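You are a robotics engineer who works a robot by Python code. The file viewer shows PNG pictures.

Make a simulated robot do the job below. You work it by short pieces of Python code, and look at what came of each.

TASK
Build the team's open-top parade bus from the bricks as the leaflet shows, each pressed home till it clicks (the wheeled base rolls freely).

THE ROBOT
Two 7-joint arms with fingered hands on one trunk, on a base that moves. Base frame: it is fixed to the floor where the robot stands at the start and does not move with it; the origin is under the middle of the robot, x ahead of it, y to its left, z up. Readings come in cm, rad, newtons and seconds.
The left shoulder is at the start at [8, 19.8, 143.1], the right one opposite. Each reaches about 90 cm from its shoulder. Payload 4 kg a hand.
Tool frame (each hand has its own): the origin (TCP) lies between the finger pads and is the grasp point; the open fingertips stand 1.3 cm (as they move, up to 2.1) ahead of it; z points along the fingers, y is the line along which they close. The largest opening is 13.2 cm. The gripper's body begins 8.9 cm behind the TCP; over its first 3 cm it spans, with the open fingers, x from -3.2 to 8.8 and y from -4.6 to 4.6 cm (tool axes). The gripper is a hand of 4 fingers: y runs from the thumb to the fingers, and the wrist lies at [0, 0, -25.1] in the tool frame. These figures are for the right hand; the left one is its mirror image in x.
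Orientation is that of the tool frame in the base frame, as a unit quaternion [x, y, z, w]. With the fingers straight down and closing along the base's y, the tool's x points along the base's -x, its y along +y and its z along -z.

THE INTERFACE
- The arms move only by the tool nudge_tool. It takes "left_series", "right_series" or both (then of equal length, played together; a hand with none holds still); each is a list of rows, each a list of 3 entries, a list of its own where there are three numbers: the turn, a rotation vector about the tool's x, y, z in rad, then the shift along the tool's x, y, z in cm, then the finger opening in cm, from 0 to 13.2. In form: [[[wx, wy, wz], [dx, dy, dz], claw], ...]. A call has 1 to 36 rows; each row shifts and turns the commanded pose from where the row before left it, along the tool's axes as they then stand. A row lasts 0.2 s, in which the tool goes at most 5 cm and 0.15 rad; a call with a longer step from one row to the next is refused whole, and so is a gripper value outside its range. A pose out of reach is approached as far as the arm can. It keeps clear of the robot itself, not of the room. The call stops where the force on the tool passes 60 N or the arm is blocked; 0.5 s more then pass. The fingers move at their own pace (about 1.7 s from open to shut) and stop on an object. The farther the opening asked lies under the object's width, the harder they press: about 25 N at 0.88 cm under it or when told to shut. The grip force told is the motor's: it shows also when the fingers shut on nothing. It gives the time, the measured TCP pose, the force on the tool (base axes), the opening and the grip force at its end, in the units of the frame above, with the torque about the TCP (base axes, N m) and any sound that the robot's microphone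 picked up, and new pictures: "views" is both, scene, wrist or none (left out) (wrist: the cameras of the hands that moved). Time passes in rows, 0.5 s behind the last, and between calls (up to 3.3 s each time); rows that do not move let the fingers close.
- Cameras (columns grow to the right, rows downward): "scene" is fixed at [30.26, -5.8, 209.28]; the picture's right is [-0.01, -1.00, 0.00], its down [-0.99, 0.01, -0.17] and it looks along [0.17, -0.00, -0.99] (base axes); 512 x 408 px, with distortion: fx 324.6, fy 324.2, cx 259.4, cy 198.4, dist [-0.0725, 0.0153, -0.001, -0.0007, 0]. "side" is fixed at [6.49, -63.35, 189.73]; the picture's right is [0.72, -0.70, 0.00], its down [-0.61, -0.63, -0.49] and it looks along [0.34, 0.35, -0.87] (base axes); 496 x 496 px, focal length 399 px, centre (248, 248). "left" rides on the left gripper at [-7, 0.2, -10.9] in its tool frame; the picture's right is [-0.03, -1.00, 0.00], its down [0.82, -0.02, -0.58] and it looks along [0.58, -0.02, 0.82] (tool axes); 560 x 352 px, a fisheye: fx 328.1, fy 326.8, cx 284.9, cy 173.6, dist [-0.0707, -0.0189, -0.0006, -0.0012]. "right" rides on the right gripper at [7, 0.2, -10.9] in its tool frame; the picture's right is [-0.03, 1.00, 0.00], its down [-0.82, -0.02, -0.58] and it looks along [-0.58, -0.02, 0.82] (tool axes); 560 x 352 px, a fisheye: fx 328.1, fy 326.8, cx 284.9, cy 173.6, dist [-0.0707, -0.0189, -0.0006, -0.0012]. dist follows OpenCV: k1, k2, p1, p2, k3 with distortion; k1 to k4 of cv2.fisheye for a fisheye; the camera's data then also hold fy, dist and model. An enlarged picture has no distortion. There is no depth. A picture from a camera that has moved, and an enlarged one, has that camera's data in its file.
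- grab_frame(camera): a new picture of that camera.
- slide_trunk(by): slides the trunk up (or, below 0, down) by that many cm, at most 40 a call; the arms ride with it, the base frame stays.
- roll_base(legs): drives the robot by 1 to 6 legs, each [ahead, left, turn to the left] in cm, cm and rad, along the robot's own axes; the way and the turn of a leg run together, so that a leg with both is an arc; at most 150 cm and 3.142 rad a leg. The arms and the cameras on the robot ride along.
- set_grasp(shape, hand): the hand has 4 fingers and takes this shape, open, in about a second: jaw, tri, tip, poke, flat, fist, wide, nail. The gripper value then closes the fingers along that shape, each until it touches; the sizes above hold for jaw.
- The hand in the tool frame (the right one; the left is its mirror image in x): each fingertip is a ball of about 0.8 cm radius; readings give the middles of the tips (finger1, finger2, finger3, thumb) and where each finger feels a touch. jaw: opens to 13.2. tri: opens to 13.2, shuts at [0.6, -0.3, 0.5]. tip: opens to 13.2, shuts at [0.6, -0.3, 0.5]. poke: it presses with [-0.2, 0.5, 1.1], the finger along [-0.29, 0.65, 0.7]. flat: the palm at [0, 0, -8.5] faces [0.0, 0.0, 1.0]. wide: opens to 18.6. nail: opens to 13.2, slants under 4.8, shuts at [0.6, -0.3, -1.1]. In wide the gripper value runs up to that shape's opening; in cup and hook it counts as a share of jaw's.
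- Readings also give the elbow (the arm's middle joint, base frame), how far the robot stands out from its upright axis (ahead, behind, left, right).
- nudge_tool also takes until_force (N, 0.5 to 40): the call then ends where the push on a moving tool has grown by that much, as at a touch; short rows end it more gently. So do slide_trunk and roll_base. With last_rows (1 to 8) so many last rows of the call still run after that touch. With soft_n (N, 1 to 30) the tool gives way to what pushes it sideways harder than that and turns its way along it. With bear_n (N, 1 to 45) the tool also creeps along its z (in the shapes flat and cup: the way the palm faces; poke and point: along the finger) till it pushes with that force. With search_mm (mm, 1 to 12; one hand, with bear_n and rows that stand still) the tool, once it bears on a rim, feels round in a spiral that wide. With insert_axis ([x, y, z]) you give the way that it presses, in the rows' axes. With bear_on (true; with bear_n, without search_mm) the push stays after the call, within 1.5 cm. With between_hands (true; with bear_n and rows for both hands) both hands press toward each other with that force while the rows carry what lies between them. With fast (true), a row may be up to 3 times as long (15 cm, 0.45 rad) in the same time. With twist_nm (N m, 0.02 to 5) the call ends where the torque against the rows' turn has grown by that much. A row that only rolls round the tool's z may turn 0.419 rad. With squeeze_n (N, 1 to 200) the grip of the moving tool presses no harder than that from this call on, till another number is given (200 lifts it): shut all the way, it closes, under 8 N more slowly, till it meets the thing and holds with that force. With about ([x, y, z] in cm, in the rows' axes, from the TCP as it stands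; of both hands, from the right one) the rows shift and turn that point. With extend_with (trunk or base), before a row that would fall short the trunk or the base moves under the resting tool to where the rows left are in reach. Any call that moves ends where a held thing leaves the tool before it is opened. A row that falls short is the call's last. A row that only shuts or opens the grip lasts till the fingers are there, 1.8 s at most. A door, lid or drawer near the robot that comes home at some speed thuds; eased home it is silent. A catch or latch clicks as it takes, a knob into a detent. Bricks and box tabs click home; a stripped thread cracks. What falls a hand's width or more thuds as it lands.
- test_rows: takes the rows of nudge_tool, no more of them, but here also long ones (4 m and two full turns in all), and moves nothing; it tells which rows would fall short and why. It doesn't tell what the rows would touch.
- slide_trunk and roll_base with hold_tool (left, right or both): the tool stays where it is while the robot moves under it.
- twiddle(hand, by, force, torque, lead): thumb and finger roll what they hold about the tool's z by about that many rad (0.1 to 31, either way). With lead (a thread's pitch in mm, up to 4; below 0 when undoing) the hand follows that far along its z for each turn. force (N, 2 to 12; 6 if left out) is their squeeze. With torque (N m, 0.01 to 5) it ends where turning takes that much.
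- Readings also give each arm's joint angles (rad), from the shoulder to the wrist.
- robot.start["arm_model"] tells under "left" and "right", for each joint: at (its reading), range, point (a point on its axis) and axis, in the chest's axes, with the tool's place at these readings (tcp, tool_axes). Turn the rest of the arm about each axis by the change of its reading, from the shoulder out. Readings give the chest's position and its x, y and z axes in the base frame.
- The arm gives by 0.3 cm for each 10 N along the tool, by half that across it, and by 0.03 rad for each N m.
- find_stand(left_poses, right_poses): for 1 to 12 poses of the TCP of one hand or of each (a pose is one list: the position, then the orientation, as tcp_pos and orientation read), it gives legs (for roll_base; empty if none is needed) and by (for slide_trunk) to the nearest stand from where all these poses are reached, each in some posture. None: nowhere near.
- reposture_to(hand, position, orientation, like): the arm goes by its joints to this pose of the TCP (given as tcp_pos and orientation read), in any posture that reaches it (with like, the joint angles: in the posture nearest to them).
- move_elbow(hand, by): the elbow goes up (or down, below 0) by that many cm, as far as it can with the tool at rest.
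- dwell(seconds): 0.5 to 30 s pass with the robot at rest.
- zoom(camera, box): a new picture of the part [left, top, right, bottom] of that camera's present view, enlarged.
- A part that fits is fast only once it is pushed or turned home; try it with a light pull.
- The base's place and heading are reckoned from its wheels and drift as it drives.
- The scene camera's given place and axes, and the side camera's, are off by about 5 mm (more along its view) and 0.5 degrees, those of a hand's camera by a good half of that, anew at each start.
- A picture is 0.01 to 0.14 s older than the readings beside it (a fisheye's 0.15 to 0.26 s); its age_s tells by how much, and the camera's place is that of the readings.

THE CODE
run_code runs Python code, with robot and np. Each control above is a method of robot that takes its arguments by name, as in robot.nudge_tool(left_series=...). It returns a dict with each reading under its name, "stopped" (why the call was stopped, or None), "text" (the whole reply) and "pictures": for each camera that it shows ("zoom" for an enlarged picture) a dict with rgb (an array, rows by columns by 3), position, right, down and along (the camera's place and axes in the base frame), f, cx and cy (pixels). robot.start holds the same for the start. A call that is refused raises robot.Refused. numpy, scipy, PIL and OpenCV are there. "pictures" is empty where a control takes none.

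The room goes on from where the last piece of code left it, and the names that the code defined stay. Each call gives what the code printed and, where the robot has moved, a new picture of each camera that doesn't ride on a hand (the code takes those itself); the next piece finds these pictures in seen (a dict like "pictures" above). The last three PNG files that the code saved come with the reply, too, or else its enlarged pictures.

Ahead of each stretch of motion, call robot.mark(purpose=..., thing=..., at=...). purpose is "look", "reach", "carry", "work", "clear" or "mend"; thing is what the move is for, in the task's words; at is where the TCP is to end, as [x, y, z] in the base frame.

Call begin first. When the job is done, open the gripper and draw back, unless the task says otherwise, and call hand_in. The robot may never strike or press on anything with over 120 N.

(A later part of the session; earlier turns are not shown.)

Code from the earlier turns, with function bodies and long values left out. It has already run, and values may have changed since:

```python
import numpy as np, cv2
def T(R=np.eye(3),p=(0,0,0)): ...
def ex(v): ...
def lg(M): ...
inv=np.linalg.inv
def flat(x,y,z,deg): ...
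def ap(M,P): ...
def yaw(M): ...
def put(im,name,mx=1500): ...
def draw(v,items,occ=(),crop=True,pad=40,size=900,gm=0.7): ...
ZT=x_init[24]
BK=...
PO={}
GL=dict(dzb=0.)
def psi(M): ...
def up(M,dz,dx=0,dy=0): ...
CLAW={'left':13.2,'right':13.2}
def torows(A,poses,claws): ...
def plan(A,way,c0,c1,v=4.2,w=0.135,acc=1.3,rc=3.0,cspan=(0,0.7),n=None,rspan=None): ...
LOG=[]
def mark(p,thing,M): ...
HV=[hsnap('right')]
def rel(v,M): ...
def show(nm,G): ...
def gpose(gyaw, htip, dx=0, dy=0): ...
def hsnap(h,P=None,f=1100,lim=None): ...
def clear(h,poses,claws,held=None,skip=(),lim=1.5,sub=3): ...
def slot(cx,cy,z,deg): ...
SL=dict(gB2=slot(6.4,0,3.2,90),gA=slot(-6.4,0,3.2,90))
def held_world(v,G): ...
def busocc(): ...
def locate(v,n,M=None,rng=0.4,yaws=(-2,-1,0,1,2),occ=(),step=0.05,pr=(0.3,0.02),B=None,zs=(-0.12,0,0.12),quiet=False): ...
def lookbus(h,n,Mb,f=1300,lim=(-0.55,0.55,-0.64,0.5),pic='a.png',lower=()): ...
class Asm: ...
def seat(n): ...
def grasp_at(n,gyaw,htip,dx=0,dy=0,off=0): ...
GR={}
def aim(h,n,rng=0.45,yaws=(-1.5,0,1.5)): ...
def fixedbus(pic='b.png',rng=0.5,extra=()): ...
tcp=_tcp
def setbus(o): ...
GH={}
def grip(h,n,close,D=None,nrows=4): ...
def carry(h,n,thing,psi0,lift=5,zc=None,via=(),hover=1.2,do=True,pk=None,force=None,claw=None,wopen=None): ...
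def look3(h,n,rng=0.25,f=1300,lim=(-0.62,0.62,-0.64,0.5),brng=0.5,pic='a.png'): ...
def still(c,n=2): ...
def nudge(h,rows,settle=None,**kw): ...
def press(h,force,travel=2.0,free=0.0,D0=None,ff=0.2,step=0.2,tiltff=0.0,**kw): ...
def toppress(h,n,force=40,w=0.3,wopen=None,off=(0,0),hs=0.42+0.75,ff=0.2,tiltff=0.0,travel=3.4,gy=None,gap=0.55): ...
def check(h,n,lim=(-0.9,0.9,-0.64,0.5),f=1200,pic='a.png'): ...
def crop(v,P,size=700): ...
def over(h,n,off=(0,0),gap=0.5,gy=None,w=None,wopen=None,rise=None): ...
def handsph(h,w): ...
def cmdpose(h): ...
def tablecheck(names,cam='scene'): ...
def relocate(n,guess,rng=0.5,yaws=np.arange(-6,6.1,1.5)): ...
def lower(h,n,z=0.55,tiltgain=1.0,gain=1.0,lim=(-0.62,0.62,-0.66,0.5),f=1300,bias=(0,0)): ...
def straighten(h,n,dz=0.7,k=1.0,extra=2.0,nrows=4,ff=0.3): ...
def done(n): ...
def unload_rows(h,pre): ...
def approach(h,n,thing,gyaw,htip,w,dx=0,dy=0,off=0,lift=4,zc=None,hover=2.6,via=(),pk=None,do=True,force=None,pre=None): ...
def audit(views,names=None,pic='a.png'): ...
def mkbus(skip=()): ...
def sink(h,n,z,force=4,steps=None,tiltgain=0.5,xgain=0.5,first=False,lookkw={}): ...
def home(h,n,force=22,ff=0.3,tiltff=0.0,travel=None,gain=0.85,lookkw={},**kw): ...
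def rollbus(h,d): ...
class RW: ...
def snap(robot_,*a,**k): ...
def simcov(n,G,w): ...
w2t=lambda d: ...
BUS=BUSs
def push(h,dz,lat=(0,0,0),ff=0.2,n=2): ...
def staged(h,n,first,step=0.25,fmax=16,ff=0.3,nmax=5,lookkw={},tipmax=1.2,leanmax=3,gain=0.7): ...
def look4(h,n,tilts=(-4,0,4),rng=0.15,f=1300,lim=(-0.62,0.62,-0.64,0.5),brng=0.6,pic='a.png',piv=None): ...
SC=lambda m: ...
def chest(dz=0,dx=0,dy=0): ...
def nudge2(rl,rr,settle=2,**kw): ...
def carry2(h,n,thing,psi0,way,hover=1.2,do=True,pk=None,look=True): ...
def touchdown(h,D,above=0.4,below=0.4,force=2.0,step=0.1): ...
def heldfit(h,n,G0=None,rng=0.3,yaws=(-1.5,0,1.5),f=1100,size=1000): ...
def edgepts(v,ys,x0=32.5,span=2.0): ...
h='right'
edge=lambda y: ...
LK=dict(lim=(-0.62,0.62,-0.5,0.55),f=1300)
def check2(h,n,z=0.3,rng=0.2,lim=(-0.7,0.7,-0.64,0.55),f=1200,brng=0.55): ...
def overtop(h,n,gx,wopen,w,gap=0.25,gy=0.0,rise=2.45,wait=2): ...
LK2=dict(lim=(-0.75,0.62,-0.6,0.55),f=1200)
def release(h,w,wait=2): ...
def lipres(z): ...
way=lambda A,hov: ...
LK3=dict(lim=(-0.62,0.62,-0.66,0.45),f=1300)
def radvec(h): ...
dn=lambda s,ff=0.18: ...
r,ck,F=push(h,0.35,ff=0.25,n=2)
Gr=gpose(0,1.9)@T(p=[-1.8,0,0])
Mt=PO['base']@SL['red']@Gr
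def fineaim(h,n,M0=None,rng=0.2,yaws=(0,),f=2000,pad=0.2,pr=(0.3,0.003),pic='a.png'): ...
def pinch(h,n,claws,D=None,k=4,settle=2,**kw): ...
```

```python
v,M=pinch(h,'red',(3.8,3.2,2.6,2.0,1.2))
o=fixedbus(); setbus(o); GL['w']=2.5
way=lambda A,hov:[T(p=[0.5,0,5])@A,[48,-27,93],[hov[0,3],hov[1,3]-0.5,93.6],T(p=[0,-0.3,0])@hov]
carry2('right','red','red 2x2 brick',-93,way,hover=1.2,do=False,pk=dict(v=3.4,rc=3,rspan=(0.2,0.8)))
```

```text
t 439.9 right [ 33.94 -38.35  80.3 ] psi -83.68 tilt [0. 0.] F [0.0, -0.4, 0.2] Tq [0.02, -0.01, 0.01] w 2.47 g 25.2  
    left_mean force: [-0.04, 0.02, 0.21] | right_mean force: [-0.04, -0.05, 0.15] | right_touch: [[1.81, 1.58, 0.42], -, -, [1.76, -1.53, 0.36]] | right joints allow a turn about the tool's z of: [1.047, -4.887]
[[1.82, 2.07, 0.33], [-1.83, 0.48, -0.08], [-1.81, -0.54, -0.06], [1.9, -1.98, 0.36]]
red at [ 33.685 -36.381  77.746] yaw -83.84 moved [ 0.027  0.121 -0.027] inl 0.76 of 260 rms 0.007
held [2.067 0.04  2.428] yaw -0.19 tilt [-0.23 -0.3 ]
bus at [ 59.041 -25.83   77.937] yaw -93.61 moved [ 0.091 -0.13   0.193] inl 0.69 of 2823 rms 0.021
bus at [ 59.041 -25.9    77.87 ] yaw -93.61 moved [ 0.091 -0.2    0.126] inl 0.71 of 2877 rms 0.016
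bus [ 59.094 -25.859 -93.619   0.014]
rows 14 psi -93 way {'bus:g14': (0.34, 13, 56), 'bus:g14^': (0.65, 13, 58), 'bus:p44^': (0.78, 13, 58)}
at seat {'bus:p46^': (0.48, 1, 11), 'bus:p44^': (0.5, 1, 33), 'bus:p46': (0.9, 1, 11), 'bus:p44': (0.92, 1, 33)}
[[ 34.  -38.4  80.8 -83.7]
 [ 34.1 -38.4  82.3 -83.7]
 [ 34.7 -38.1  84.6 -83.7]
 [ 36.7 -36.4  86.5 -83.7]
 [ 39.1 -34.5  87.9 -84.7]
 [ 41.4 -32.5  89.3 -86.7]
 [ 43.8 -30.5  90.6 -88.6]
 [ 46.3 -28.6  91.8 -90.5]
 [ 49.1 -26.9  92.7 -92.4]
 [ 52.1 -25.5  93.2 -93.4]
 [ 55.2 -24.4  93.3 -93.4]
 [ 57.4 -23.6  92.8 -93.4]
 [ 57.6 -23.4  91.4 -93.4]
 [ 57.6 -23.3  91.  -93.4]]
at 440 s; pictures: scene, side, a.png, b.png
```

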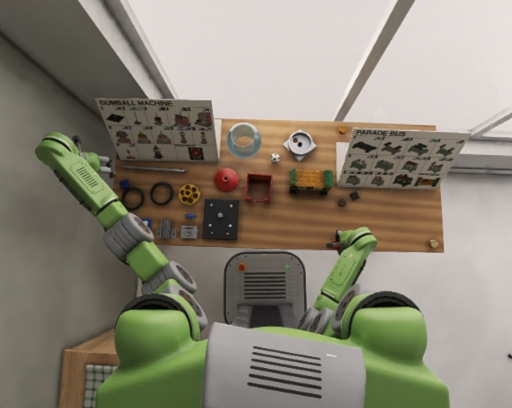

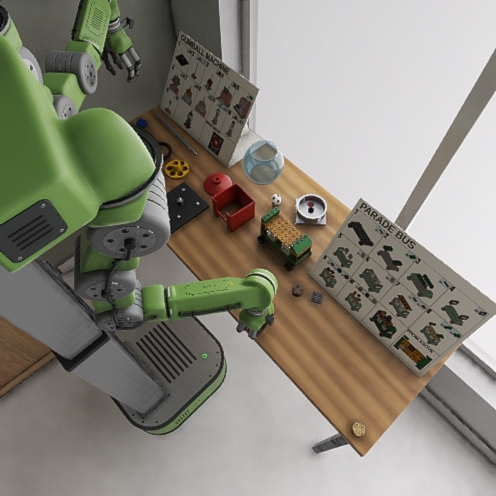

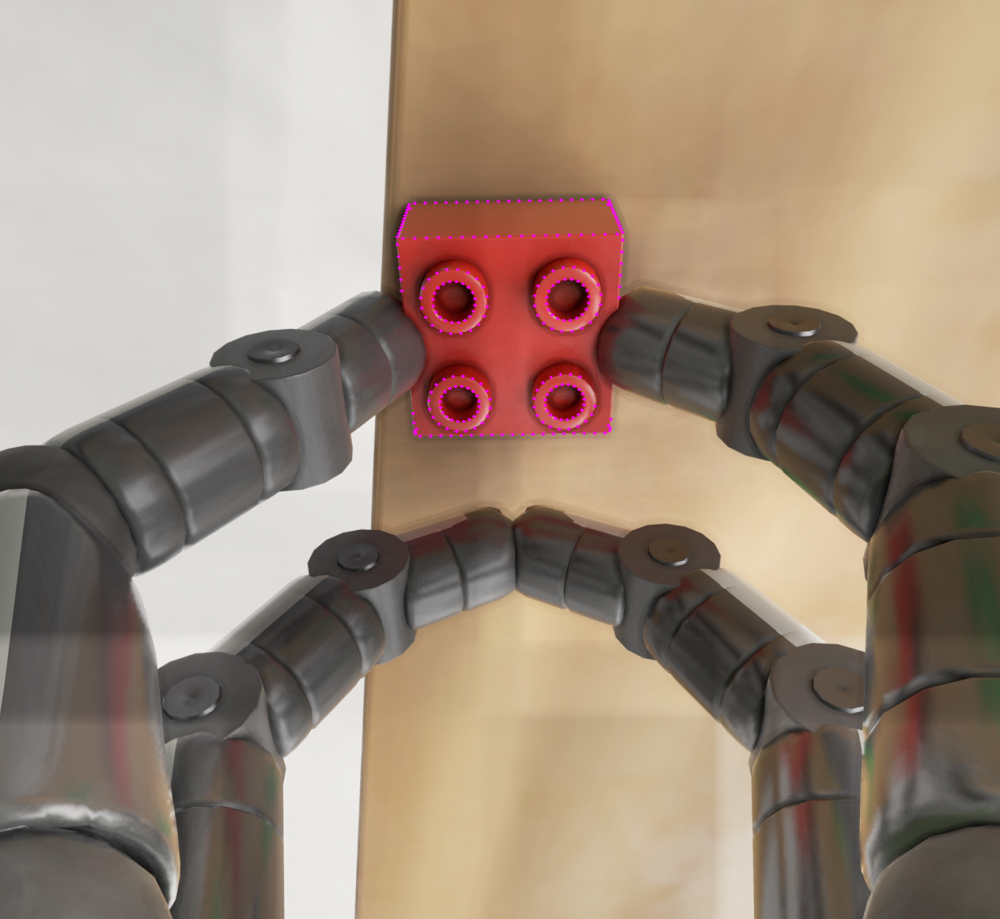

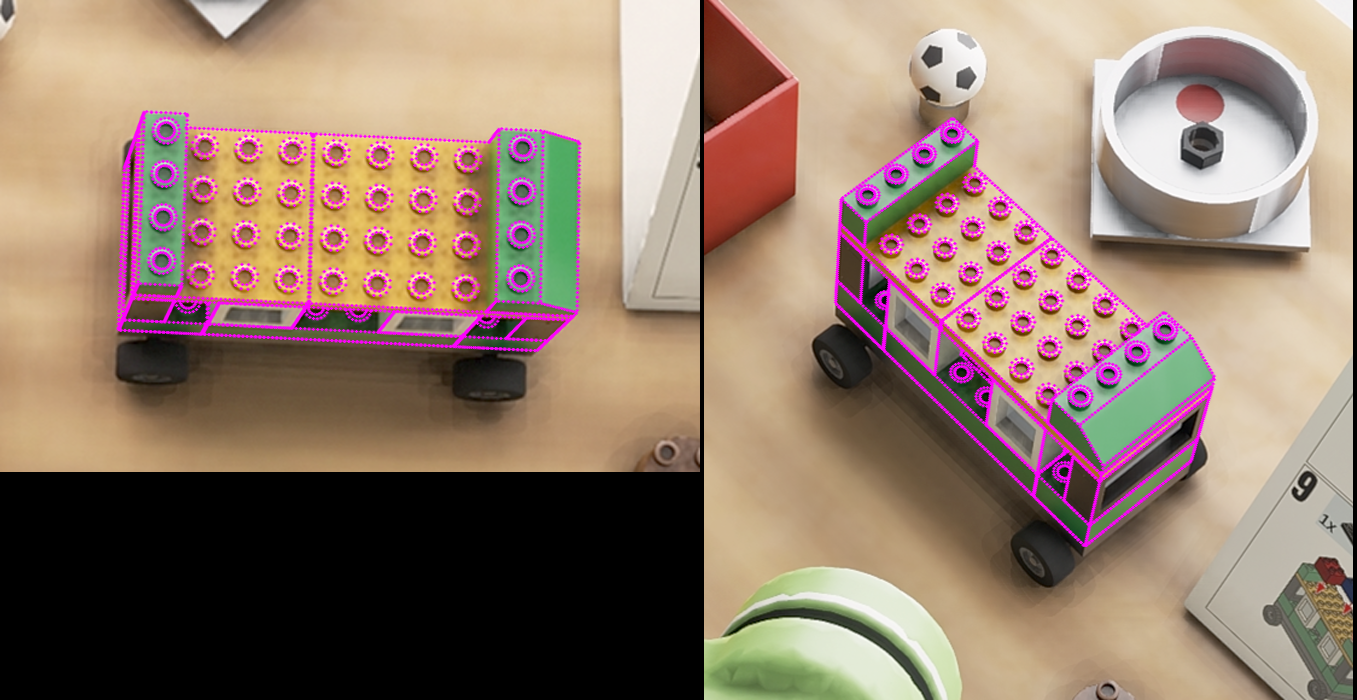

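```python
import inspect
print(np.round(tcp('right'),3)); print(np.round(tcp('left'),3))
print({k:v for k,v in GH.items() if k=='red'})
print(BUS)
print({k:(np.round(v,2) if not isinstance(v,dict) else v) for k,v in SL.items() if k in('red','blk','blue','tan','brn','org')})
print({k:BK[k] for k in ('red','blk','blue','tan','brn','org')})
```

```text
[[ -0.11    0.994   0.     33.94 ]
 [  0.994   0.11    0.    -38.35 ]
 [  0.      0.     -1.     80.3  ]
 [  0.      0.      0.      1.   ]]
[[ -0.966  -0.258  -0.     58.07 ]
 [ -0.258   0.966   0.002  48.21 ]
 [ -0.      0.002  -1.    103.99 ]
 [  0.      0.      0.      1.   ]]
{'red': array([[-1.   , -0.003,  0.005,  2.067],
       [-0.003,  1.   ,  0.004,  0.04 ],
       [-0.005,  0.004, -1.   ,  2.428],
       [ 0.   ,  0.   ,  0.   ,  1.   ]])}
[('base', array([[1., 0., 0., 0.],
       [0., 1., 0., 0.],
       [0., 0., 1., 0.],
       [0., 0., 0., 1.]])), ('gB2', array([[ 0. , -1. ,  0. ,  6.4],
       [ 1. ,  0. ,  0. ,  0. ],
       [ 0. ,  0. ,  1. ,  3.2],
       [ 0. ,  0. ,  0. ,  1. ]])), ('gA', array([[-0. ,  1. ,  0. , -6.4],
       [-1. , -0. ,  0. ,  0. ],
       [ 0. ,  0. ,  1. ,  3.2],
       [ 0. ,  0. ,  0. ,  1. ]])), ('lB', array([[ 1. ,  0. ,  0. ,  0. ],
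       [ 0. ,  1. ,  0. , -2.4],
       [ 0. ,  0. ,  1. ,  3.2],
       [ 0. ,  0. ,  0. ,  1. ]])), ('lA', array([[1. , 0. , 0. , 0. ],
       [0. , 1. , 0. , 2.4],
       [0. , 0. , 1. , 3.2],
       [0. , 0. , 0. , 1. ]])), ('kA', array([[ 0.  , -1.  ,  0.  , -7.2 ],
       [ 1.  ,  0.  ,  0.  ,  0.  ],
       [ 0.  ,  0.  ,  1.  ,  5.12],
       [ 0.  ,  0.  ,  0.  ,  1.  ]])), ('kB', array([[ 0.  , -1.  ,  0.  ,  7.2 ],
       [ 1.  ,  0.  ,  0.  ,  0.  ],
       [ 0.  ,  0.  ,  1.  ,  5.12],
       [ 0.  ,  0.  ,  0.  ,  1.  ]])), ('w2', array([[ 1.  ,  0.  ,  0.  , -3.2 ],
       [ 0.  ,  1.  ,  0.  ,  2.4 ],
       [ 0.  ,  0.  ,  1.  ,  5.12],
       [ 0.  ,  0.  ,  0.  ,  1.  ]])), ('w3', array([[1.  , 0.  , 0.  , 3.2 ],
       [0.  , 1.  , 0.  , 2.4 ],
       [0.  , 0.  , 1.  , 5.12],
       [0.  , 0.  , 0.  , 1.  ]])), ('w4', array([[ 1.  ,  0.  ,  0.  ,  3.2 ],
       [ 0.  ,  1.  ,  0.  , -2.4 ],
       [ 0.  ,  0.  ,  1.  ,  5.12],
       [ 0.  ,  0.  ,  0.  ,  1.  ]])), ('w1', array([[ 1.  ,  0.  ,  0.  , -3.2 ],
       [ 0.  ,  1.  ,  0.  , -2.4 ],
       [ 0.  ,  0.  ,  1.  ,  5.12],
       [ 0.  ,  0.  ,  0.  ,  1.  ]])), ('p44', array([[-0.  ,  1.  ,  0.  , -4.8 ],
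       [-1.  , -0.  ,  0.  ,  0.  ],
       [ 0.  ,  0.  ,  1.  ,  8.96],
       [ 0.  ,  0.  ,  0.  ,  1.  ]])), ('p46', array([[-1.  , -0.  ,  0.  ,  3.2 ],
       [ 0.  , -1.  ,  0.  ,  0.  ],
       [ 0.  ,  0.  ,  1.  ,  8.96],
       [ 0.  ,  0.  ,  0.  ,  1.  ]])), ('g14', array([[-0. ,  1. ,  0. , -7.2],
       [-1. , -0. ,  0. ,  0. ],
       [ 0. ,  0. ,  1. ,  9.6],
       [ 0. ,  0. ,  0. ,  1. ]])), ('slope', array([[ 0. ,  1. ,  0. ,  6.4],
       [-1. ,  0. ,  0. ,  0. ],
       [ 0. ,  0. ,  1. ,  9.6],
       [ 0. ,  0. ,  0. ,  1. ]]))]
{'blue': array([[ 1. ,  0. ,  0. , -1.6],
       [ 0. ,  1. ,  0. ,  1.6],
       [ 0. ,  0. ,  1. ,  9.6],
       [ 0. ,  0. ,  0. ,  1. ]]), 'red': array([[ 1. ,  0. ,  0. , -4.8],
       [ 0. ,  1. ,  0. , -1.6],
       [ 0. ,  0. ,  1. ,  9.6],
       [ 0. ,  0. ,  0. ,  1. ]]), 'blk': array([[1. , 0. , 0. , 3.2],
       [0. , 1. , 0. , 0. ],
       [0. , 0. , 1. , 9.6],
       [0. , 0. , 0. , 1. ]]), 'tan': array([[ 1.  ,  0.  ,  0.  , -4.8 ],
       [ 0.  ,  1.  ,  0.  , -1.6 ],
       [ 0.  ,  0.  ,  1.  , 11.52],
       [ 0.  ,  0.  ,  0.  ,  1.  ]]), 'brn': array([[ 1.  ,  0.  ,  0.  , -1.6 ],
       [ 0.  ,  1.  ,  0.  ,  1.6 ],
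       [ 0.  ,  0.  ,  1.  , 11.52],
       [ 0.  ,  0.  ,  0.  ,  1.  ]]), 'org': array([[ 1.  ,  0.  ,  0.  ,  3.2 ],
       [ 0.  ,  1.  ,  0.  ,  0.  ],
       [ 0.  ,  0.  ,  1.  , 10.24],
       [ 0.  ,  0.  ,  0.  ,  1.  ]])}
{'red': <Brick object at 0x7f86688ae0a0>, 'blk': <Brick object at 0x7f866925bf50>, 'blue': <Brick object at 0x7f8668968050>, 'tan': <Brick object at 0x7f86688ae2b0>, 'brn': <Brick object at 0x7f86688ae200>, 'org': <Brick object at 0x7f86688ae150>}
at 440 s; pictures: none, as the robot has not moved
```

```python
print(LK,LK2,LK3)
GL['thing']='red 2x2 brick'
r=carry2('right','red','red 2x2 brick',-93,way,hover=1.2,pk=dict(v=3.4,rc=3,rspan=(0.2,0.8)))
print(SL['red'])
look3('right','red',**LK3)
```

```text
{'lim': (-0.62, 0.62, -0.5, 0.55), 'f': 1300} {'lim': (-0.75, 0.62, -0.6, 0.55), 'f': 1200} {'lim': (-0.62, 0.62, -0.66, 0.45), 'f': 1300}
rows 14 psi -93 way {'bus:g14': (0.34, 13, 56), 'bus:g14^': (0.65, 13, 58), 'bus:p44^': (0.78, 13, 58)}
at seat {'bus:p46^': (0.48, 1, 11), 'bus:p44^': (0.5, 1, 33), 'bus:p46': (0.9, 1, 11), 'bus:p44': (0.92, 1, 33)}
t 443.3 right [ 57.71 -23.39  90.9 ] psi -93.32 tilt [-0.31  0.33] F [0.2, 0.6, 0.1] Tq [0.01, -0.02, 0.02] w 2.44 g 24.9  
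    left_mean force: [-0.12, -0.23, -0.29] | right_mean force: [0.1, 0.14, -0.08] | right_touch: [[1.79, 1.55, 0.41], -, -, [1.8, -1.46, 0.35]] | right joints allow a turn about the tool's z of: [0.524, -5.585]
[[1.82, 2.07, 0.33], [-1.83, 0.48, -0.08], [-1.81, -0.54, -0.06], [1.9, -1.98, 0.36]] None
[[ 1.   0.   0.  -4.8]
 [ 0.   1.   0.  -1.6]
 [ 0.   0.   1.   9.6]
 [ 0.   0.   0.   1. ]]
red at [ 57.817 -21.306  88.353] yaw -93.49 moved [ 0.011 -0.007  0.008] inl 0.78 of 261 rms 0.007
bus at [ 59.073 -25.708  77.713] yaw -93.50 moved [-0.02   0.152 -0.031] inl 0.68 of 1218 rms 0.008
held [2.061 0.052 2.42 ] yaw -0.24 tilt [ 0.01 -0.17]
>>> in slot frame [0.462 0.068 1.03 ] [0.31 0.12 0.01]  bus tilt [-0.05  0.12]
at 443 s; pictures: scene, side, a.png
```

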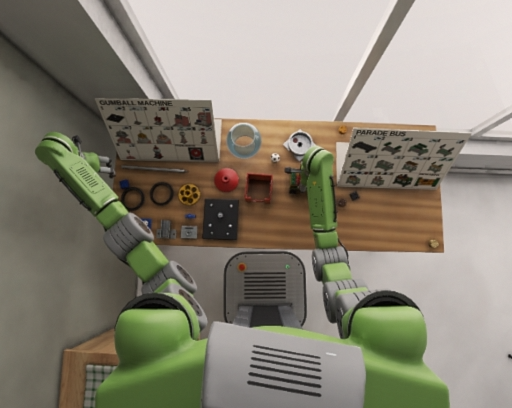

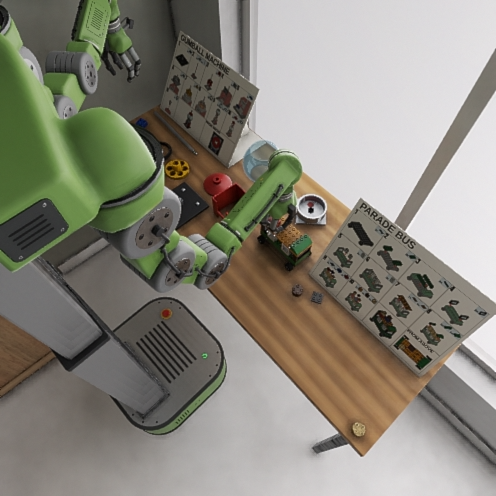

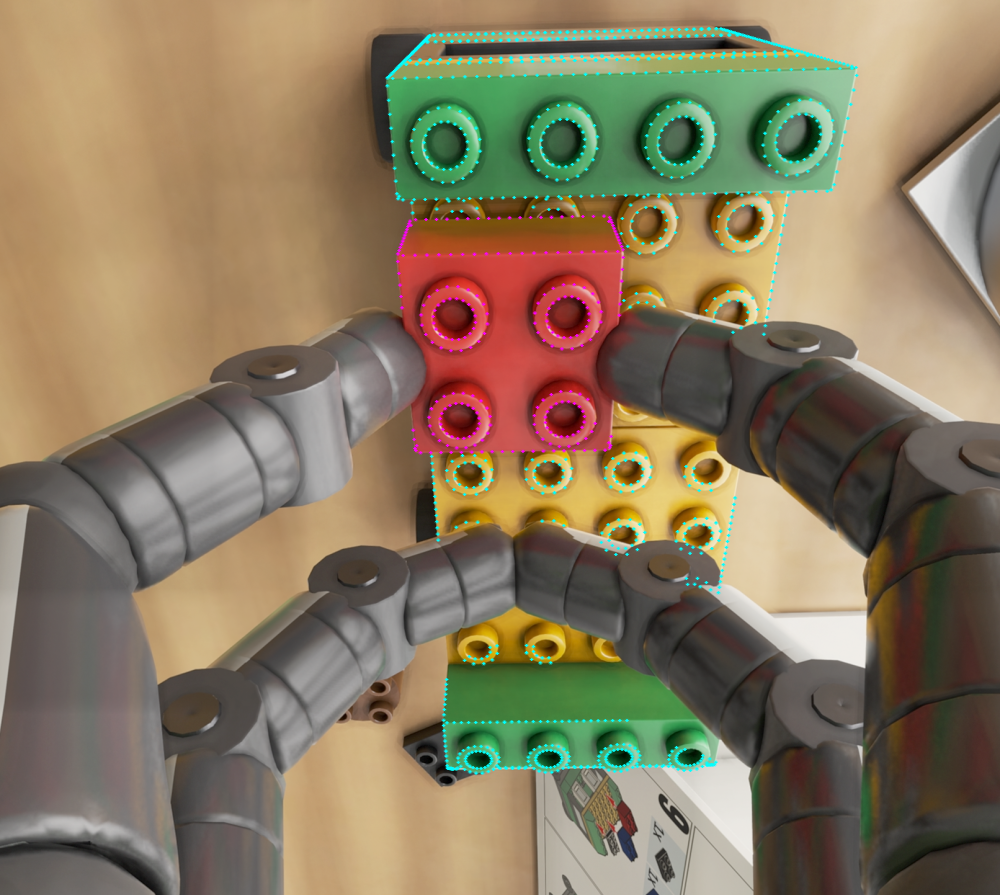

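```python
mark('carry','red 2x2 brick',up(tcp('right'),-0.5))
lower('right','red',z=0.55,bias=(0.06,0),**LK3)
```

```text
move [ 0.405 -0.056  0.477  0.005 -0.002  0.   ]
t 444.3 right [ 57.76 -22.97  90.36] psi -93.24 tilt [0.25 0.4 ] F [0.6, -0.1, -1.1] Tq [-0.02, -0.03, 0.01] w 2.44 g 25.3  
    left_mean force: [-0.22, 0.19, -0.21] | right_mean force: [-0.27, -0.09, -0.08] | right_touch: [[1.8, 1.63, 0.33], -, -, [1.77, -1.53, 0.44]] | right joints allow a turn about the tool's z of: [0.524, -5.585]
red at [ 57.582 -20.797  87.75 ] yaw -93.56 moved [0.006 0.013 0.006] inl 0.72 of 261 rms 0.007
bus at [ 58.884 -25.647  77.626] yaw -93.56 moved [-0.21   0.212 -0.118] inl 0.67 of 1273 rms 0.009
held [2.075 0.057 2.414] yaw -0.22 tilt [0.15 0.09]
>>> in slot frame [ 0.032 -0.027  0.516] [-0.11  0.36 -0.  ]  bus tilt [-0.16  0.05]
at 444 s; pictures: scene, side, a.png
```

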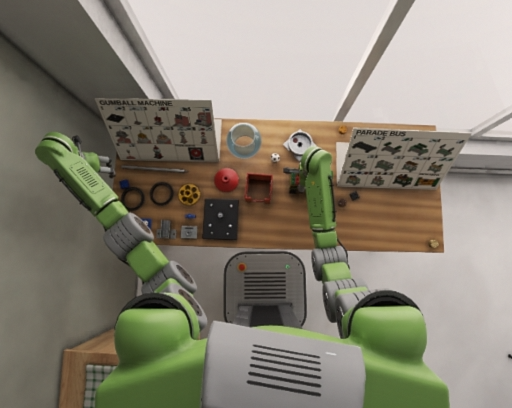

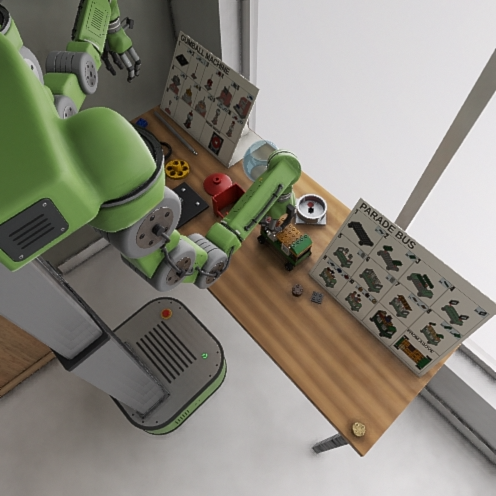

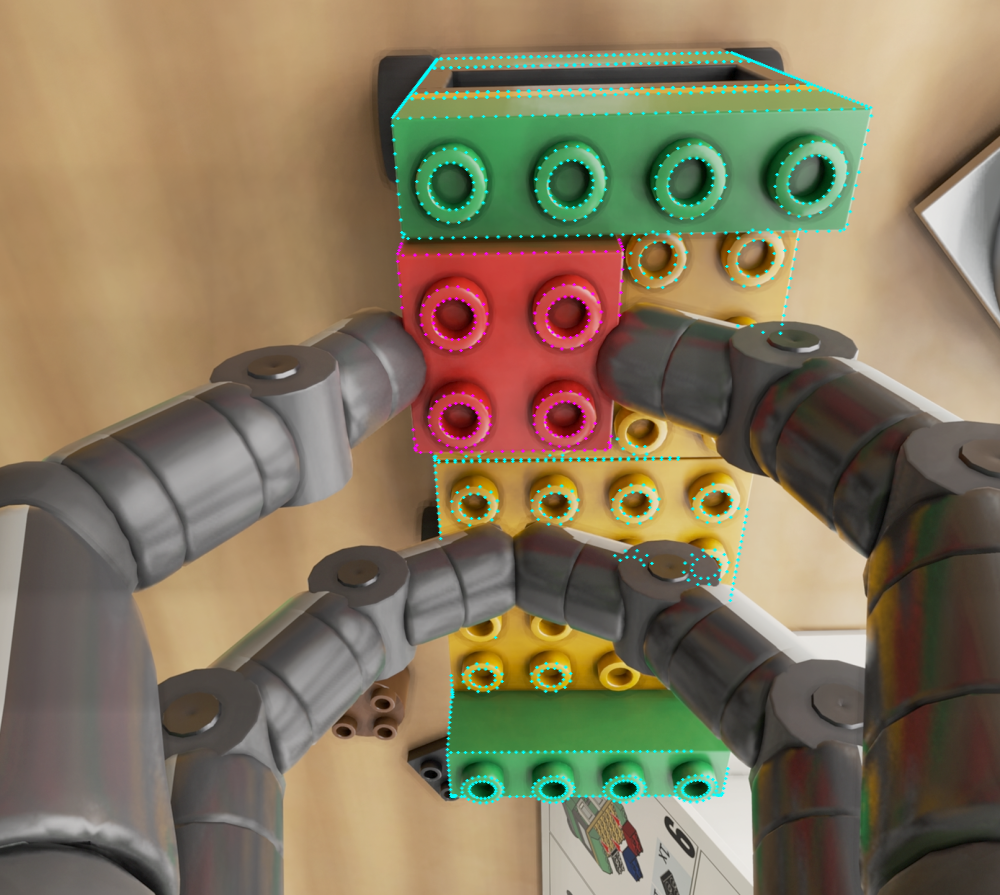

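```python
staged('right','red',GL['E'][2]+0.5,step=0.25,fmax=15,ff=0.2,lookkw=LK3)
```

```text
t 445.8 right [ 57.74 -22.84  89.81] psi -93.24 tilt [-0.14  0.65] F [-1.1, -0.4, 11.6] Tq [0.22, -0.01, 0.03] w 2.47 g 25.2  
    left_mean force: [0.42, -0.24, 0.06] | right_mean force: [-0.73, -0.05, 11.3] | right_touch: [[1.78, 1.55, 0.4], -, -, [1.93, -1.65, 0.42]] | right joints allow a turn about the tool's z of: [0.524, -5.585]
red at [ 57.636 -20.615  87.612] yaw -93.42 moved [0.013 0.08  0.102] inl 0.70 of 260 rms 0.007
bus at [ 58.928 -25.503  77.815] yaw -93.45 moved [-0.166  0.356  0.071] inl 0.68 of 1279 rms 0.009
held [2.157 0.065 2.313] yaw -0.09 tilt [0.53 2.88]
>>> in slot frame [-0.003  0.002  0.194] [0.61 3.52 0.01]  bus tilt [-0.08  0.01]
no click
at 446 s; pictures: scene, side, a.png
```

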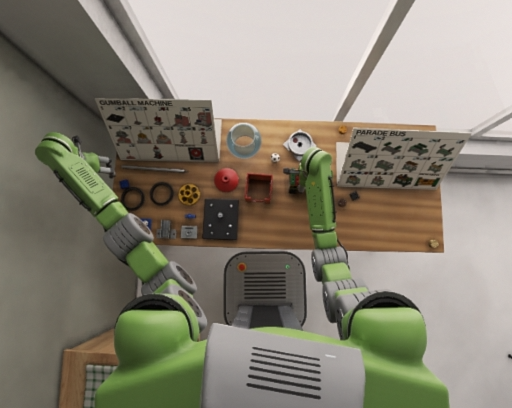

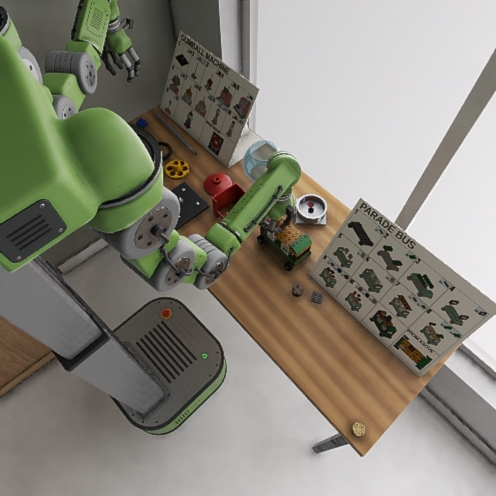

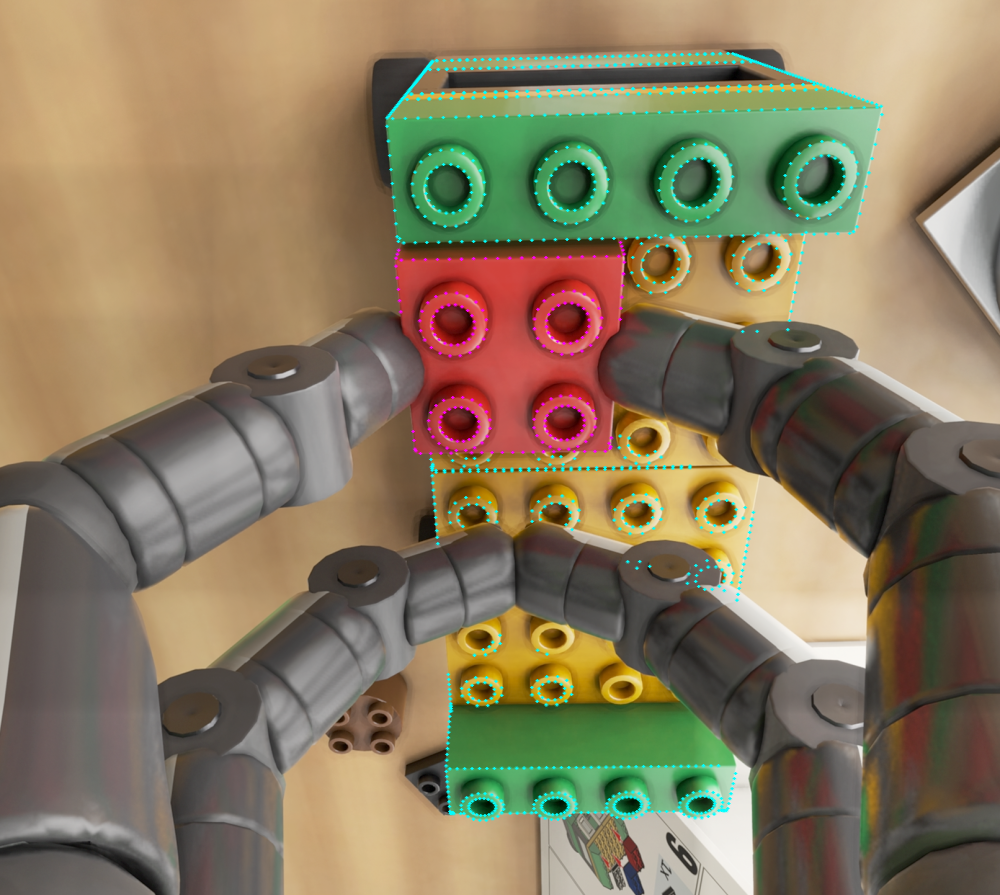

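```python
r,ck,F=push('right',0.25,ff=0.2); print(ck,F)
look3('right','red',rng=0.2,**LK3)
```

```text
t 446.7 right [ 57.68 -22.86  89.61] psi -93.24 tilt [-0.22  0.74] F [0.6, 0.0, 12.7] Tq [0.21, -0.04, -0.03] w 2.47 g 24.9  
    left_mean force: [-0.16, 0.0, 0.02] | right_mean force: [1.06, 0.27, 12.04] | right_touch: [[1.83, 1.66, 0.44], -, -, [1.92, -1.53, 0.45]] | right joints allow a turn about the tool's z of: [0.524, -5.585] | heard: click
True 12.04
red at [ 57.677 -21.035  87.359] yaw -93.45 moved [ 0.002 -0.095  0.007] inl 0.69 of 263 rms 0.007
bus at [ 58.968 -25.924  77.772] yaw -93.47 moved [-0.125 -0.064  0.028] inl 0.69 of 1285 rms 0.008
held [2.062 0.073 2.305] yaw -0.11 tilt [ 0.39 -0.43]
>>> in slot frame [-0.006  0.004 -0.017] [0.54 0.3  0.02]  bus tilt [-0.07  0.03]
at 447 s; pictures: scene, side, a.png
```

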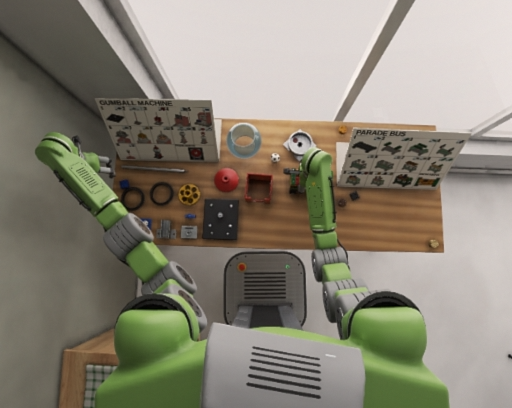

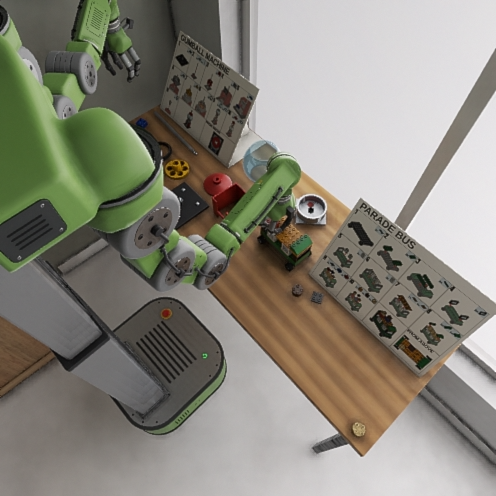

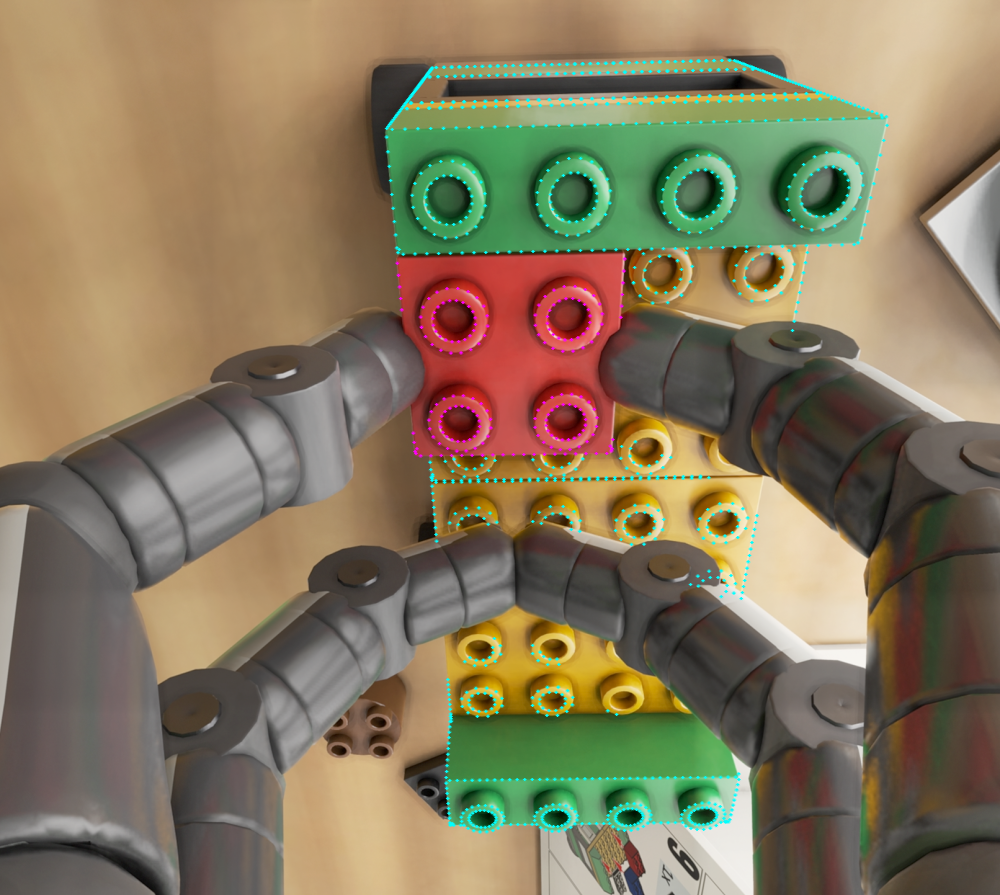

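```python
done('red')
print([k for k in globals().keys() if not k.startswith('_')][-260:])
print(type(LOG), len(LOG))
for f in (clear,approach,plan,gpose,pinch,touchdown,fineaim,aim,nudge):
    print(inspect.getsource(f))
```

```text
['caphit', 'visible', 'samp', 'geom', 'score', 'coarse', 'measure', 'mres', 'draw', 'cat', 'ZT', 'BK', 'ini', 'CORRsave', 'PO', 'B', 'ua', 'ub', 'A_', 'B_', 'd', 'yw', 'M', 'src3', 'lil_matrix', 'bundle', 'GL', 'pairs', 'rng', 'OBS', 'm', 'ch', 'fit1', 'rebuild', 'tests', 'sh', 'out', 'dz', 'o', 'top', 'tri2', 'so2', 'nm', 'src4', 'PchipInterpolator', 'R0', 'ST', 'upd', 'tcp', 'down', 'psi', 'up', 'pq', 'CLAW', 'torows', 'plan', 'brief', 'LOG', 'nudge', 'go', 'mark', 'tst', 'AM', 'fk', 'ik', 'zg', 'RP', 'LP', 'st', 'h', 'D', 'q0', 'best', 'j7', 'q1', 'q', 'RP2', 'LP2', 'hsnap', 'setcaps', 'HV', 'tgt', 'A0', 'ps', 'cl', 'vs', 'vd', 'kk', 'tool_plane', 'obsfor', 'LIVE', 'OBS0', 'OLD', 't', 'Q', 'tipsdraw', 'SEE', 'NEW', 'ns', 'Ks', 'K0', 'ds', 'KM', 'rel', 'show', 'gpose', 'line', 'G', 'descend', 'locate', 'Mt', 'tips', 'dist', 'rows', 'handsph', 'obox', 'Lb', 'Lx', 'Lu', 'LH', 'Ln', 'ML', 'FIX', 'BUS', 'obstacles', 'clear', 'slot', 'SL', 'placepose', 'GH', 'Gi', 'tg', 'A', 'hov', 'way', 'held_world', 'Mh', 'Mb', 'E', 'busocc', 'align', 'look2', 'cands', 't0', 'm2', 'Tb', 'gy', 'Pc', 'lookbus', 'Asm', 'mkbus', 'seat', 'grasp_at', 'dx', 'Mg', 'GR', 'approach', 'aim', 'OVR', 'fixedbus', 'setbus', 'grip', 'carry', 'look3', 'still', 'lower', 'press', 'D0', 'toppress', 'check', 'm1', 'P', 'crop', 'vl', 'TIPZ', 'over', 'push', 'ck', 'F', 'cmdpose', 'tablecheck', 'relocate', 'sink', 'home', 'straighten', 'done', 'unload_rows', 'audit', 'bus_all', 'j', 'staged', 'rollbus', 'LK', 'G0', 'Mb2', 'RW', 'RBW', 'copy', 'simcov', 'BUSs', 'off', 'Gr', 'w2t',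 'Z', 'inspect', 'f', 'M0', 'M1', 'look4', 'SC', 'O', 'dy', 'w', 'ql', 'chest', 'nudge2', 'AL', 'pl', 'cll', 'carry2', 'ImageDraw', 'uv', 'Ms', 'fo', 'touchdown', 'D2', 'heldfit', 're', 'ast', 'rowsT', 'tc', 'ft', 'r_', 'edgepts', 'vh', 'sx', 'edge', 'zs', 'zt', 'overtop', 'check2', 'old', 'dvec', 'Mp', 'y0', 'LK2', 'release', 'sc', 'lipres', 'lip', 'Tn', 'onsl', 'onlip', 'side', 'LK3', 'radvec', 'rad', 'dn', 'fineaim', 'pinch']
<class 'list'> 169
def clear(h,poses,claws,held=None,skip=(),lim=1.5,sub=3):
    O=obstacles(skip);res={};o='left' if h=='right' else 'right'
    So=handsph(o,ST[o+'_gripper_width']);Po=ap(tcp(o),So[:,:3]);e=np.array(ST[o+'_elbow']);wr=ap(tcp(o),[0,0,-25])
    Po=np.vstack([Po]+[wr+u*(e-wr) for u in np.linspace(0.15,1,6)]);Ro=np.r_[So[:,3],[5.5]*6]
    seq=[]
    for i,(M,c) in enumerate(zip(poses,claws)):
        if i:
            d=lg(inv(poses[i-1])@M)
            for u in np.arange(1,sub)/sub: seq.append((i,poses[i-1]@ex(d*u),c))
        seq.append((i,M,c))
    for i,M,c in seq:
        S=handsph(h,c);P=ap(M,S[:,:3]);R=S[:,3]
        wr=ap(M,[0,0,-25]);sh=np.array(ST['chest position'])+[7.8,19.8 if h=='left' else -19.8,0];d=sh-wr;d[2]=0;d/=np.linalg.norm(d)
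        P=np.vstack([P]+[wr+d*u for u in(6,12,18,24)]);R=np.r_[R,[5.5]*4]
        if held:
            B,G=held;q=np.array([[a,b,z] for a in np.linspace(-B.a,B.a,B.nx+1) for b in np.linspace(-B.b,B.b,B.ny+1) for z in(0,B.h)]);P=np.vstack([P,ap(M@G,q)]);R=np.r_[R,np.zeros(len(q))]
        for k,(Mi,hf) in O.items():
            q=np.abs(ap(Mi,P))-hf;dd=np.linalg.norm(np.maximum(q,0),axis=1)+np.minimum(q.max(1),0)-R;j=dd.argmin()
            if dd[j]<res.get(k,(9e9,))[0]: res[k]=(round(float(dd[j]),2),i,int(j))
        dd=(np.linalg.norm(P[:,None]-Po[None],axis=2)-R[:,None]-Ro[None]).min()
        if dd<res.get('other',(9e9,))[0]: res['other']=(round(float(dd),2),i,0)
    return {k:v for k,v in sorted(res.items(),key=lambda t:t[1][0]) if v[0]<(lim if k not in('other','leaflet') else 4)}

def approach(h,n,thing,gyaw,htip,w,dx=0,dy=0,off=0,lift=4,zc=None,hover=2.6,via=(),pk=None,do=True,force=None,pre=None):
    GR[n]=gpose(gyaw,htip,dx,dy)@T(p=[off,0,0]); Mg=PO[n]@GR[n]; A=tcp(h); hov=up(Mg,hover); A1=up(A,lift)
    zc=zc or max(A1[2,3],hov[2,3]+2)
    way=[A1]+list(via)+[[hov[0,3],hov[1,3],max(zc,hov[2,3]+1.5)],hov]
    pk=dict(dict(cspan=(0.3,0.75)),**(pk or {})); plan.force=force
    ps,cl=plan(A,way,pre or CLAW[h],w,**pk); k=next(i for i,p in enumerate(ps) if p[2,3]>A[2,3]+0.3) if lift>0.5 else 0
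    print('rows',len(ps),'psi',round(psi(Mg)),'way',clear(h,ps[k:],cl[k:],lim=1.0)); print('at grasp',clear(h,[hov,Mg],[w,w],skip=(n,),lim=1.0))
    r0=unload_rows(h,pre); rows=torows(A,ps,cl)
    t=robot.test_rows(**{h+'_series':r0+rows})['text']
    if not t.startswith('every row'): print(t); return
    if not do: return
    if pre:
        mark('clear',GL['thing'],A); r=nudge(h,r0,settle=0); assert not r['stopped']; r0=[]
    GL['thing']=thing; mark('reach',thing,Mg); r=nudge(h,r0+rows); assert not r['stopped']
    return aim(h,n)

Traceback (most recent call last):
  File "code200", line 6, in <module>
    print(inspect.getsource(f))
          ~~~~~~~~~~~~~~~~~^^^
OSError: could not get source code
at 447 s; pictures: none, as the robot has not moved
```

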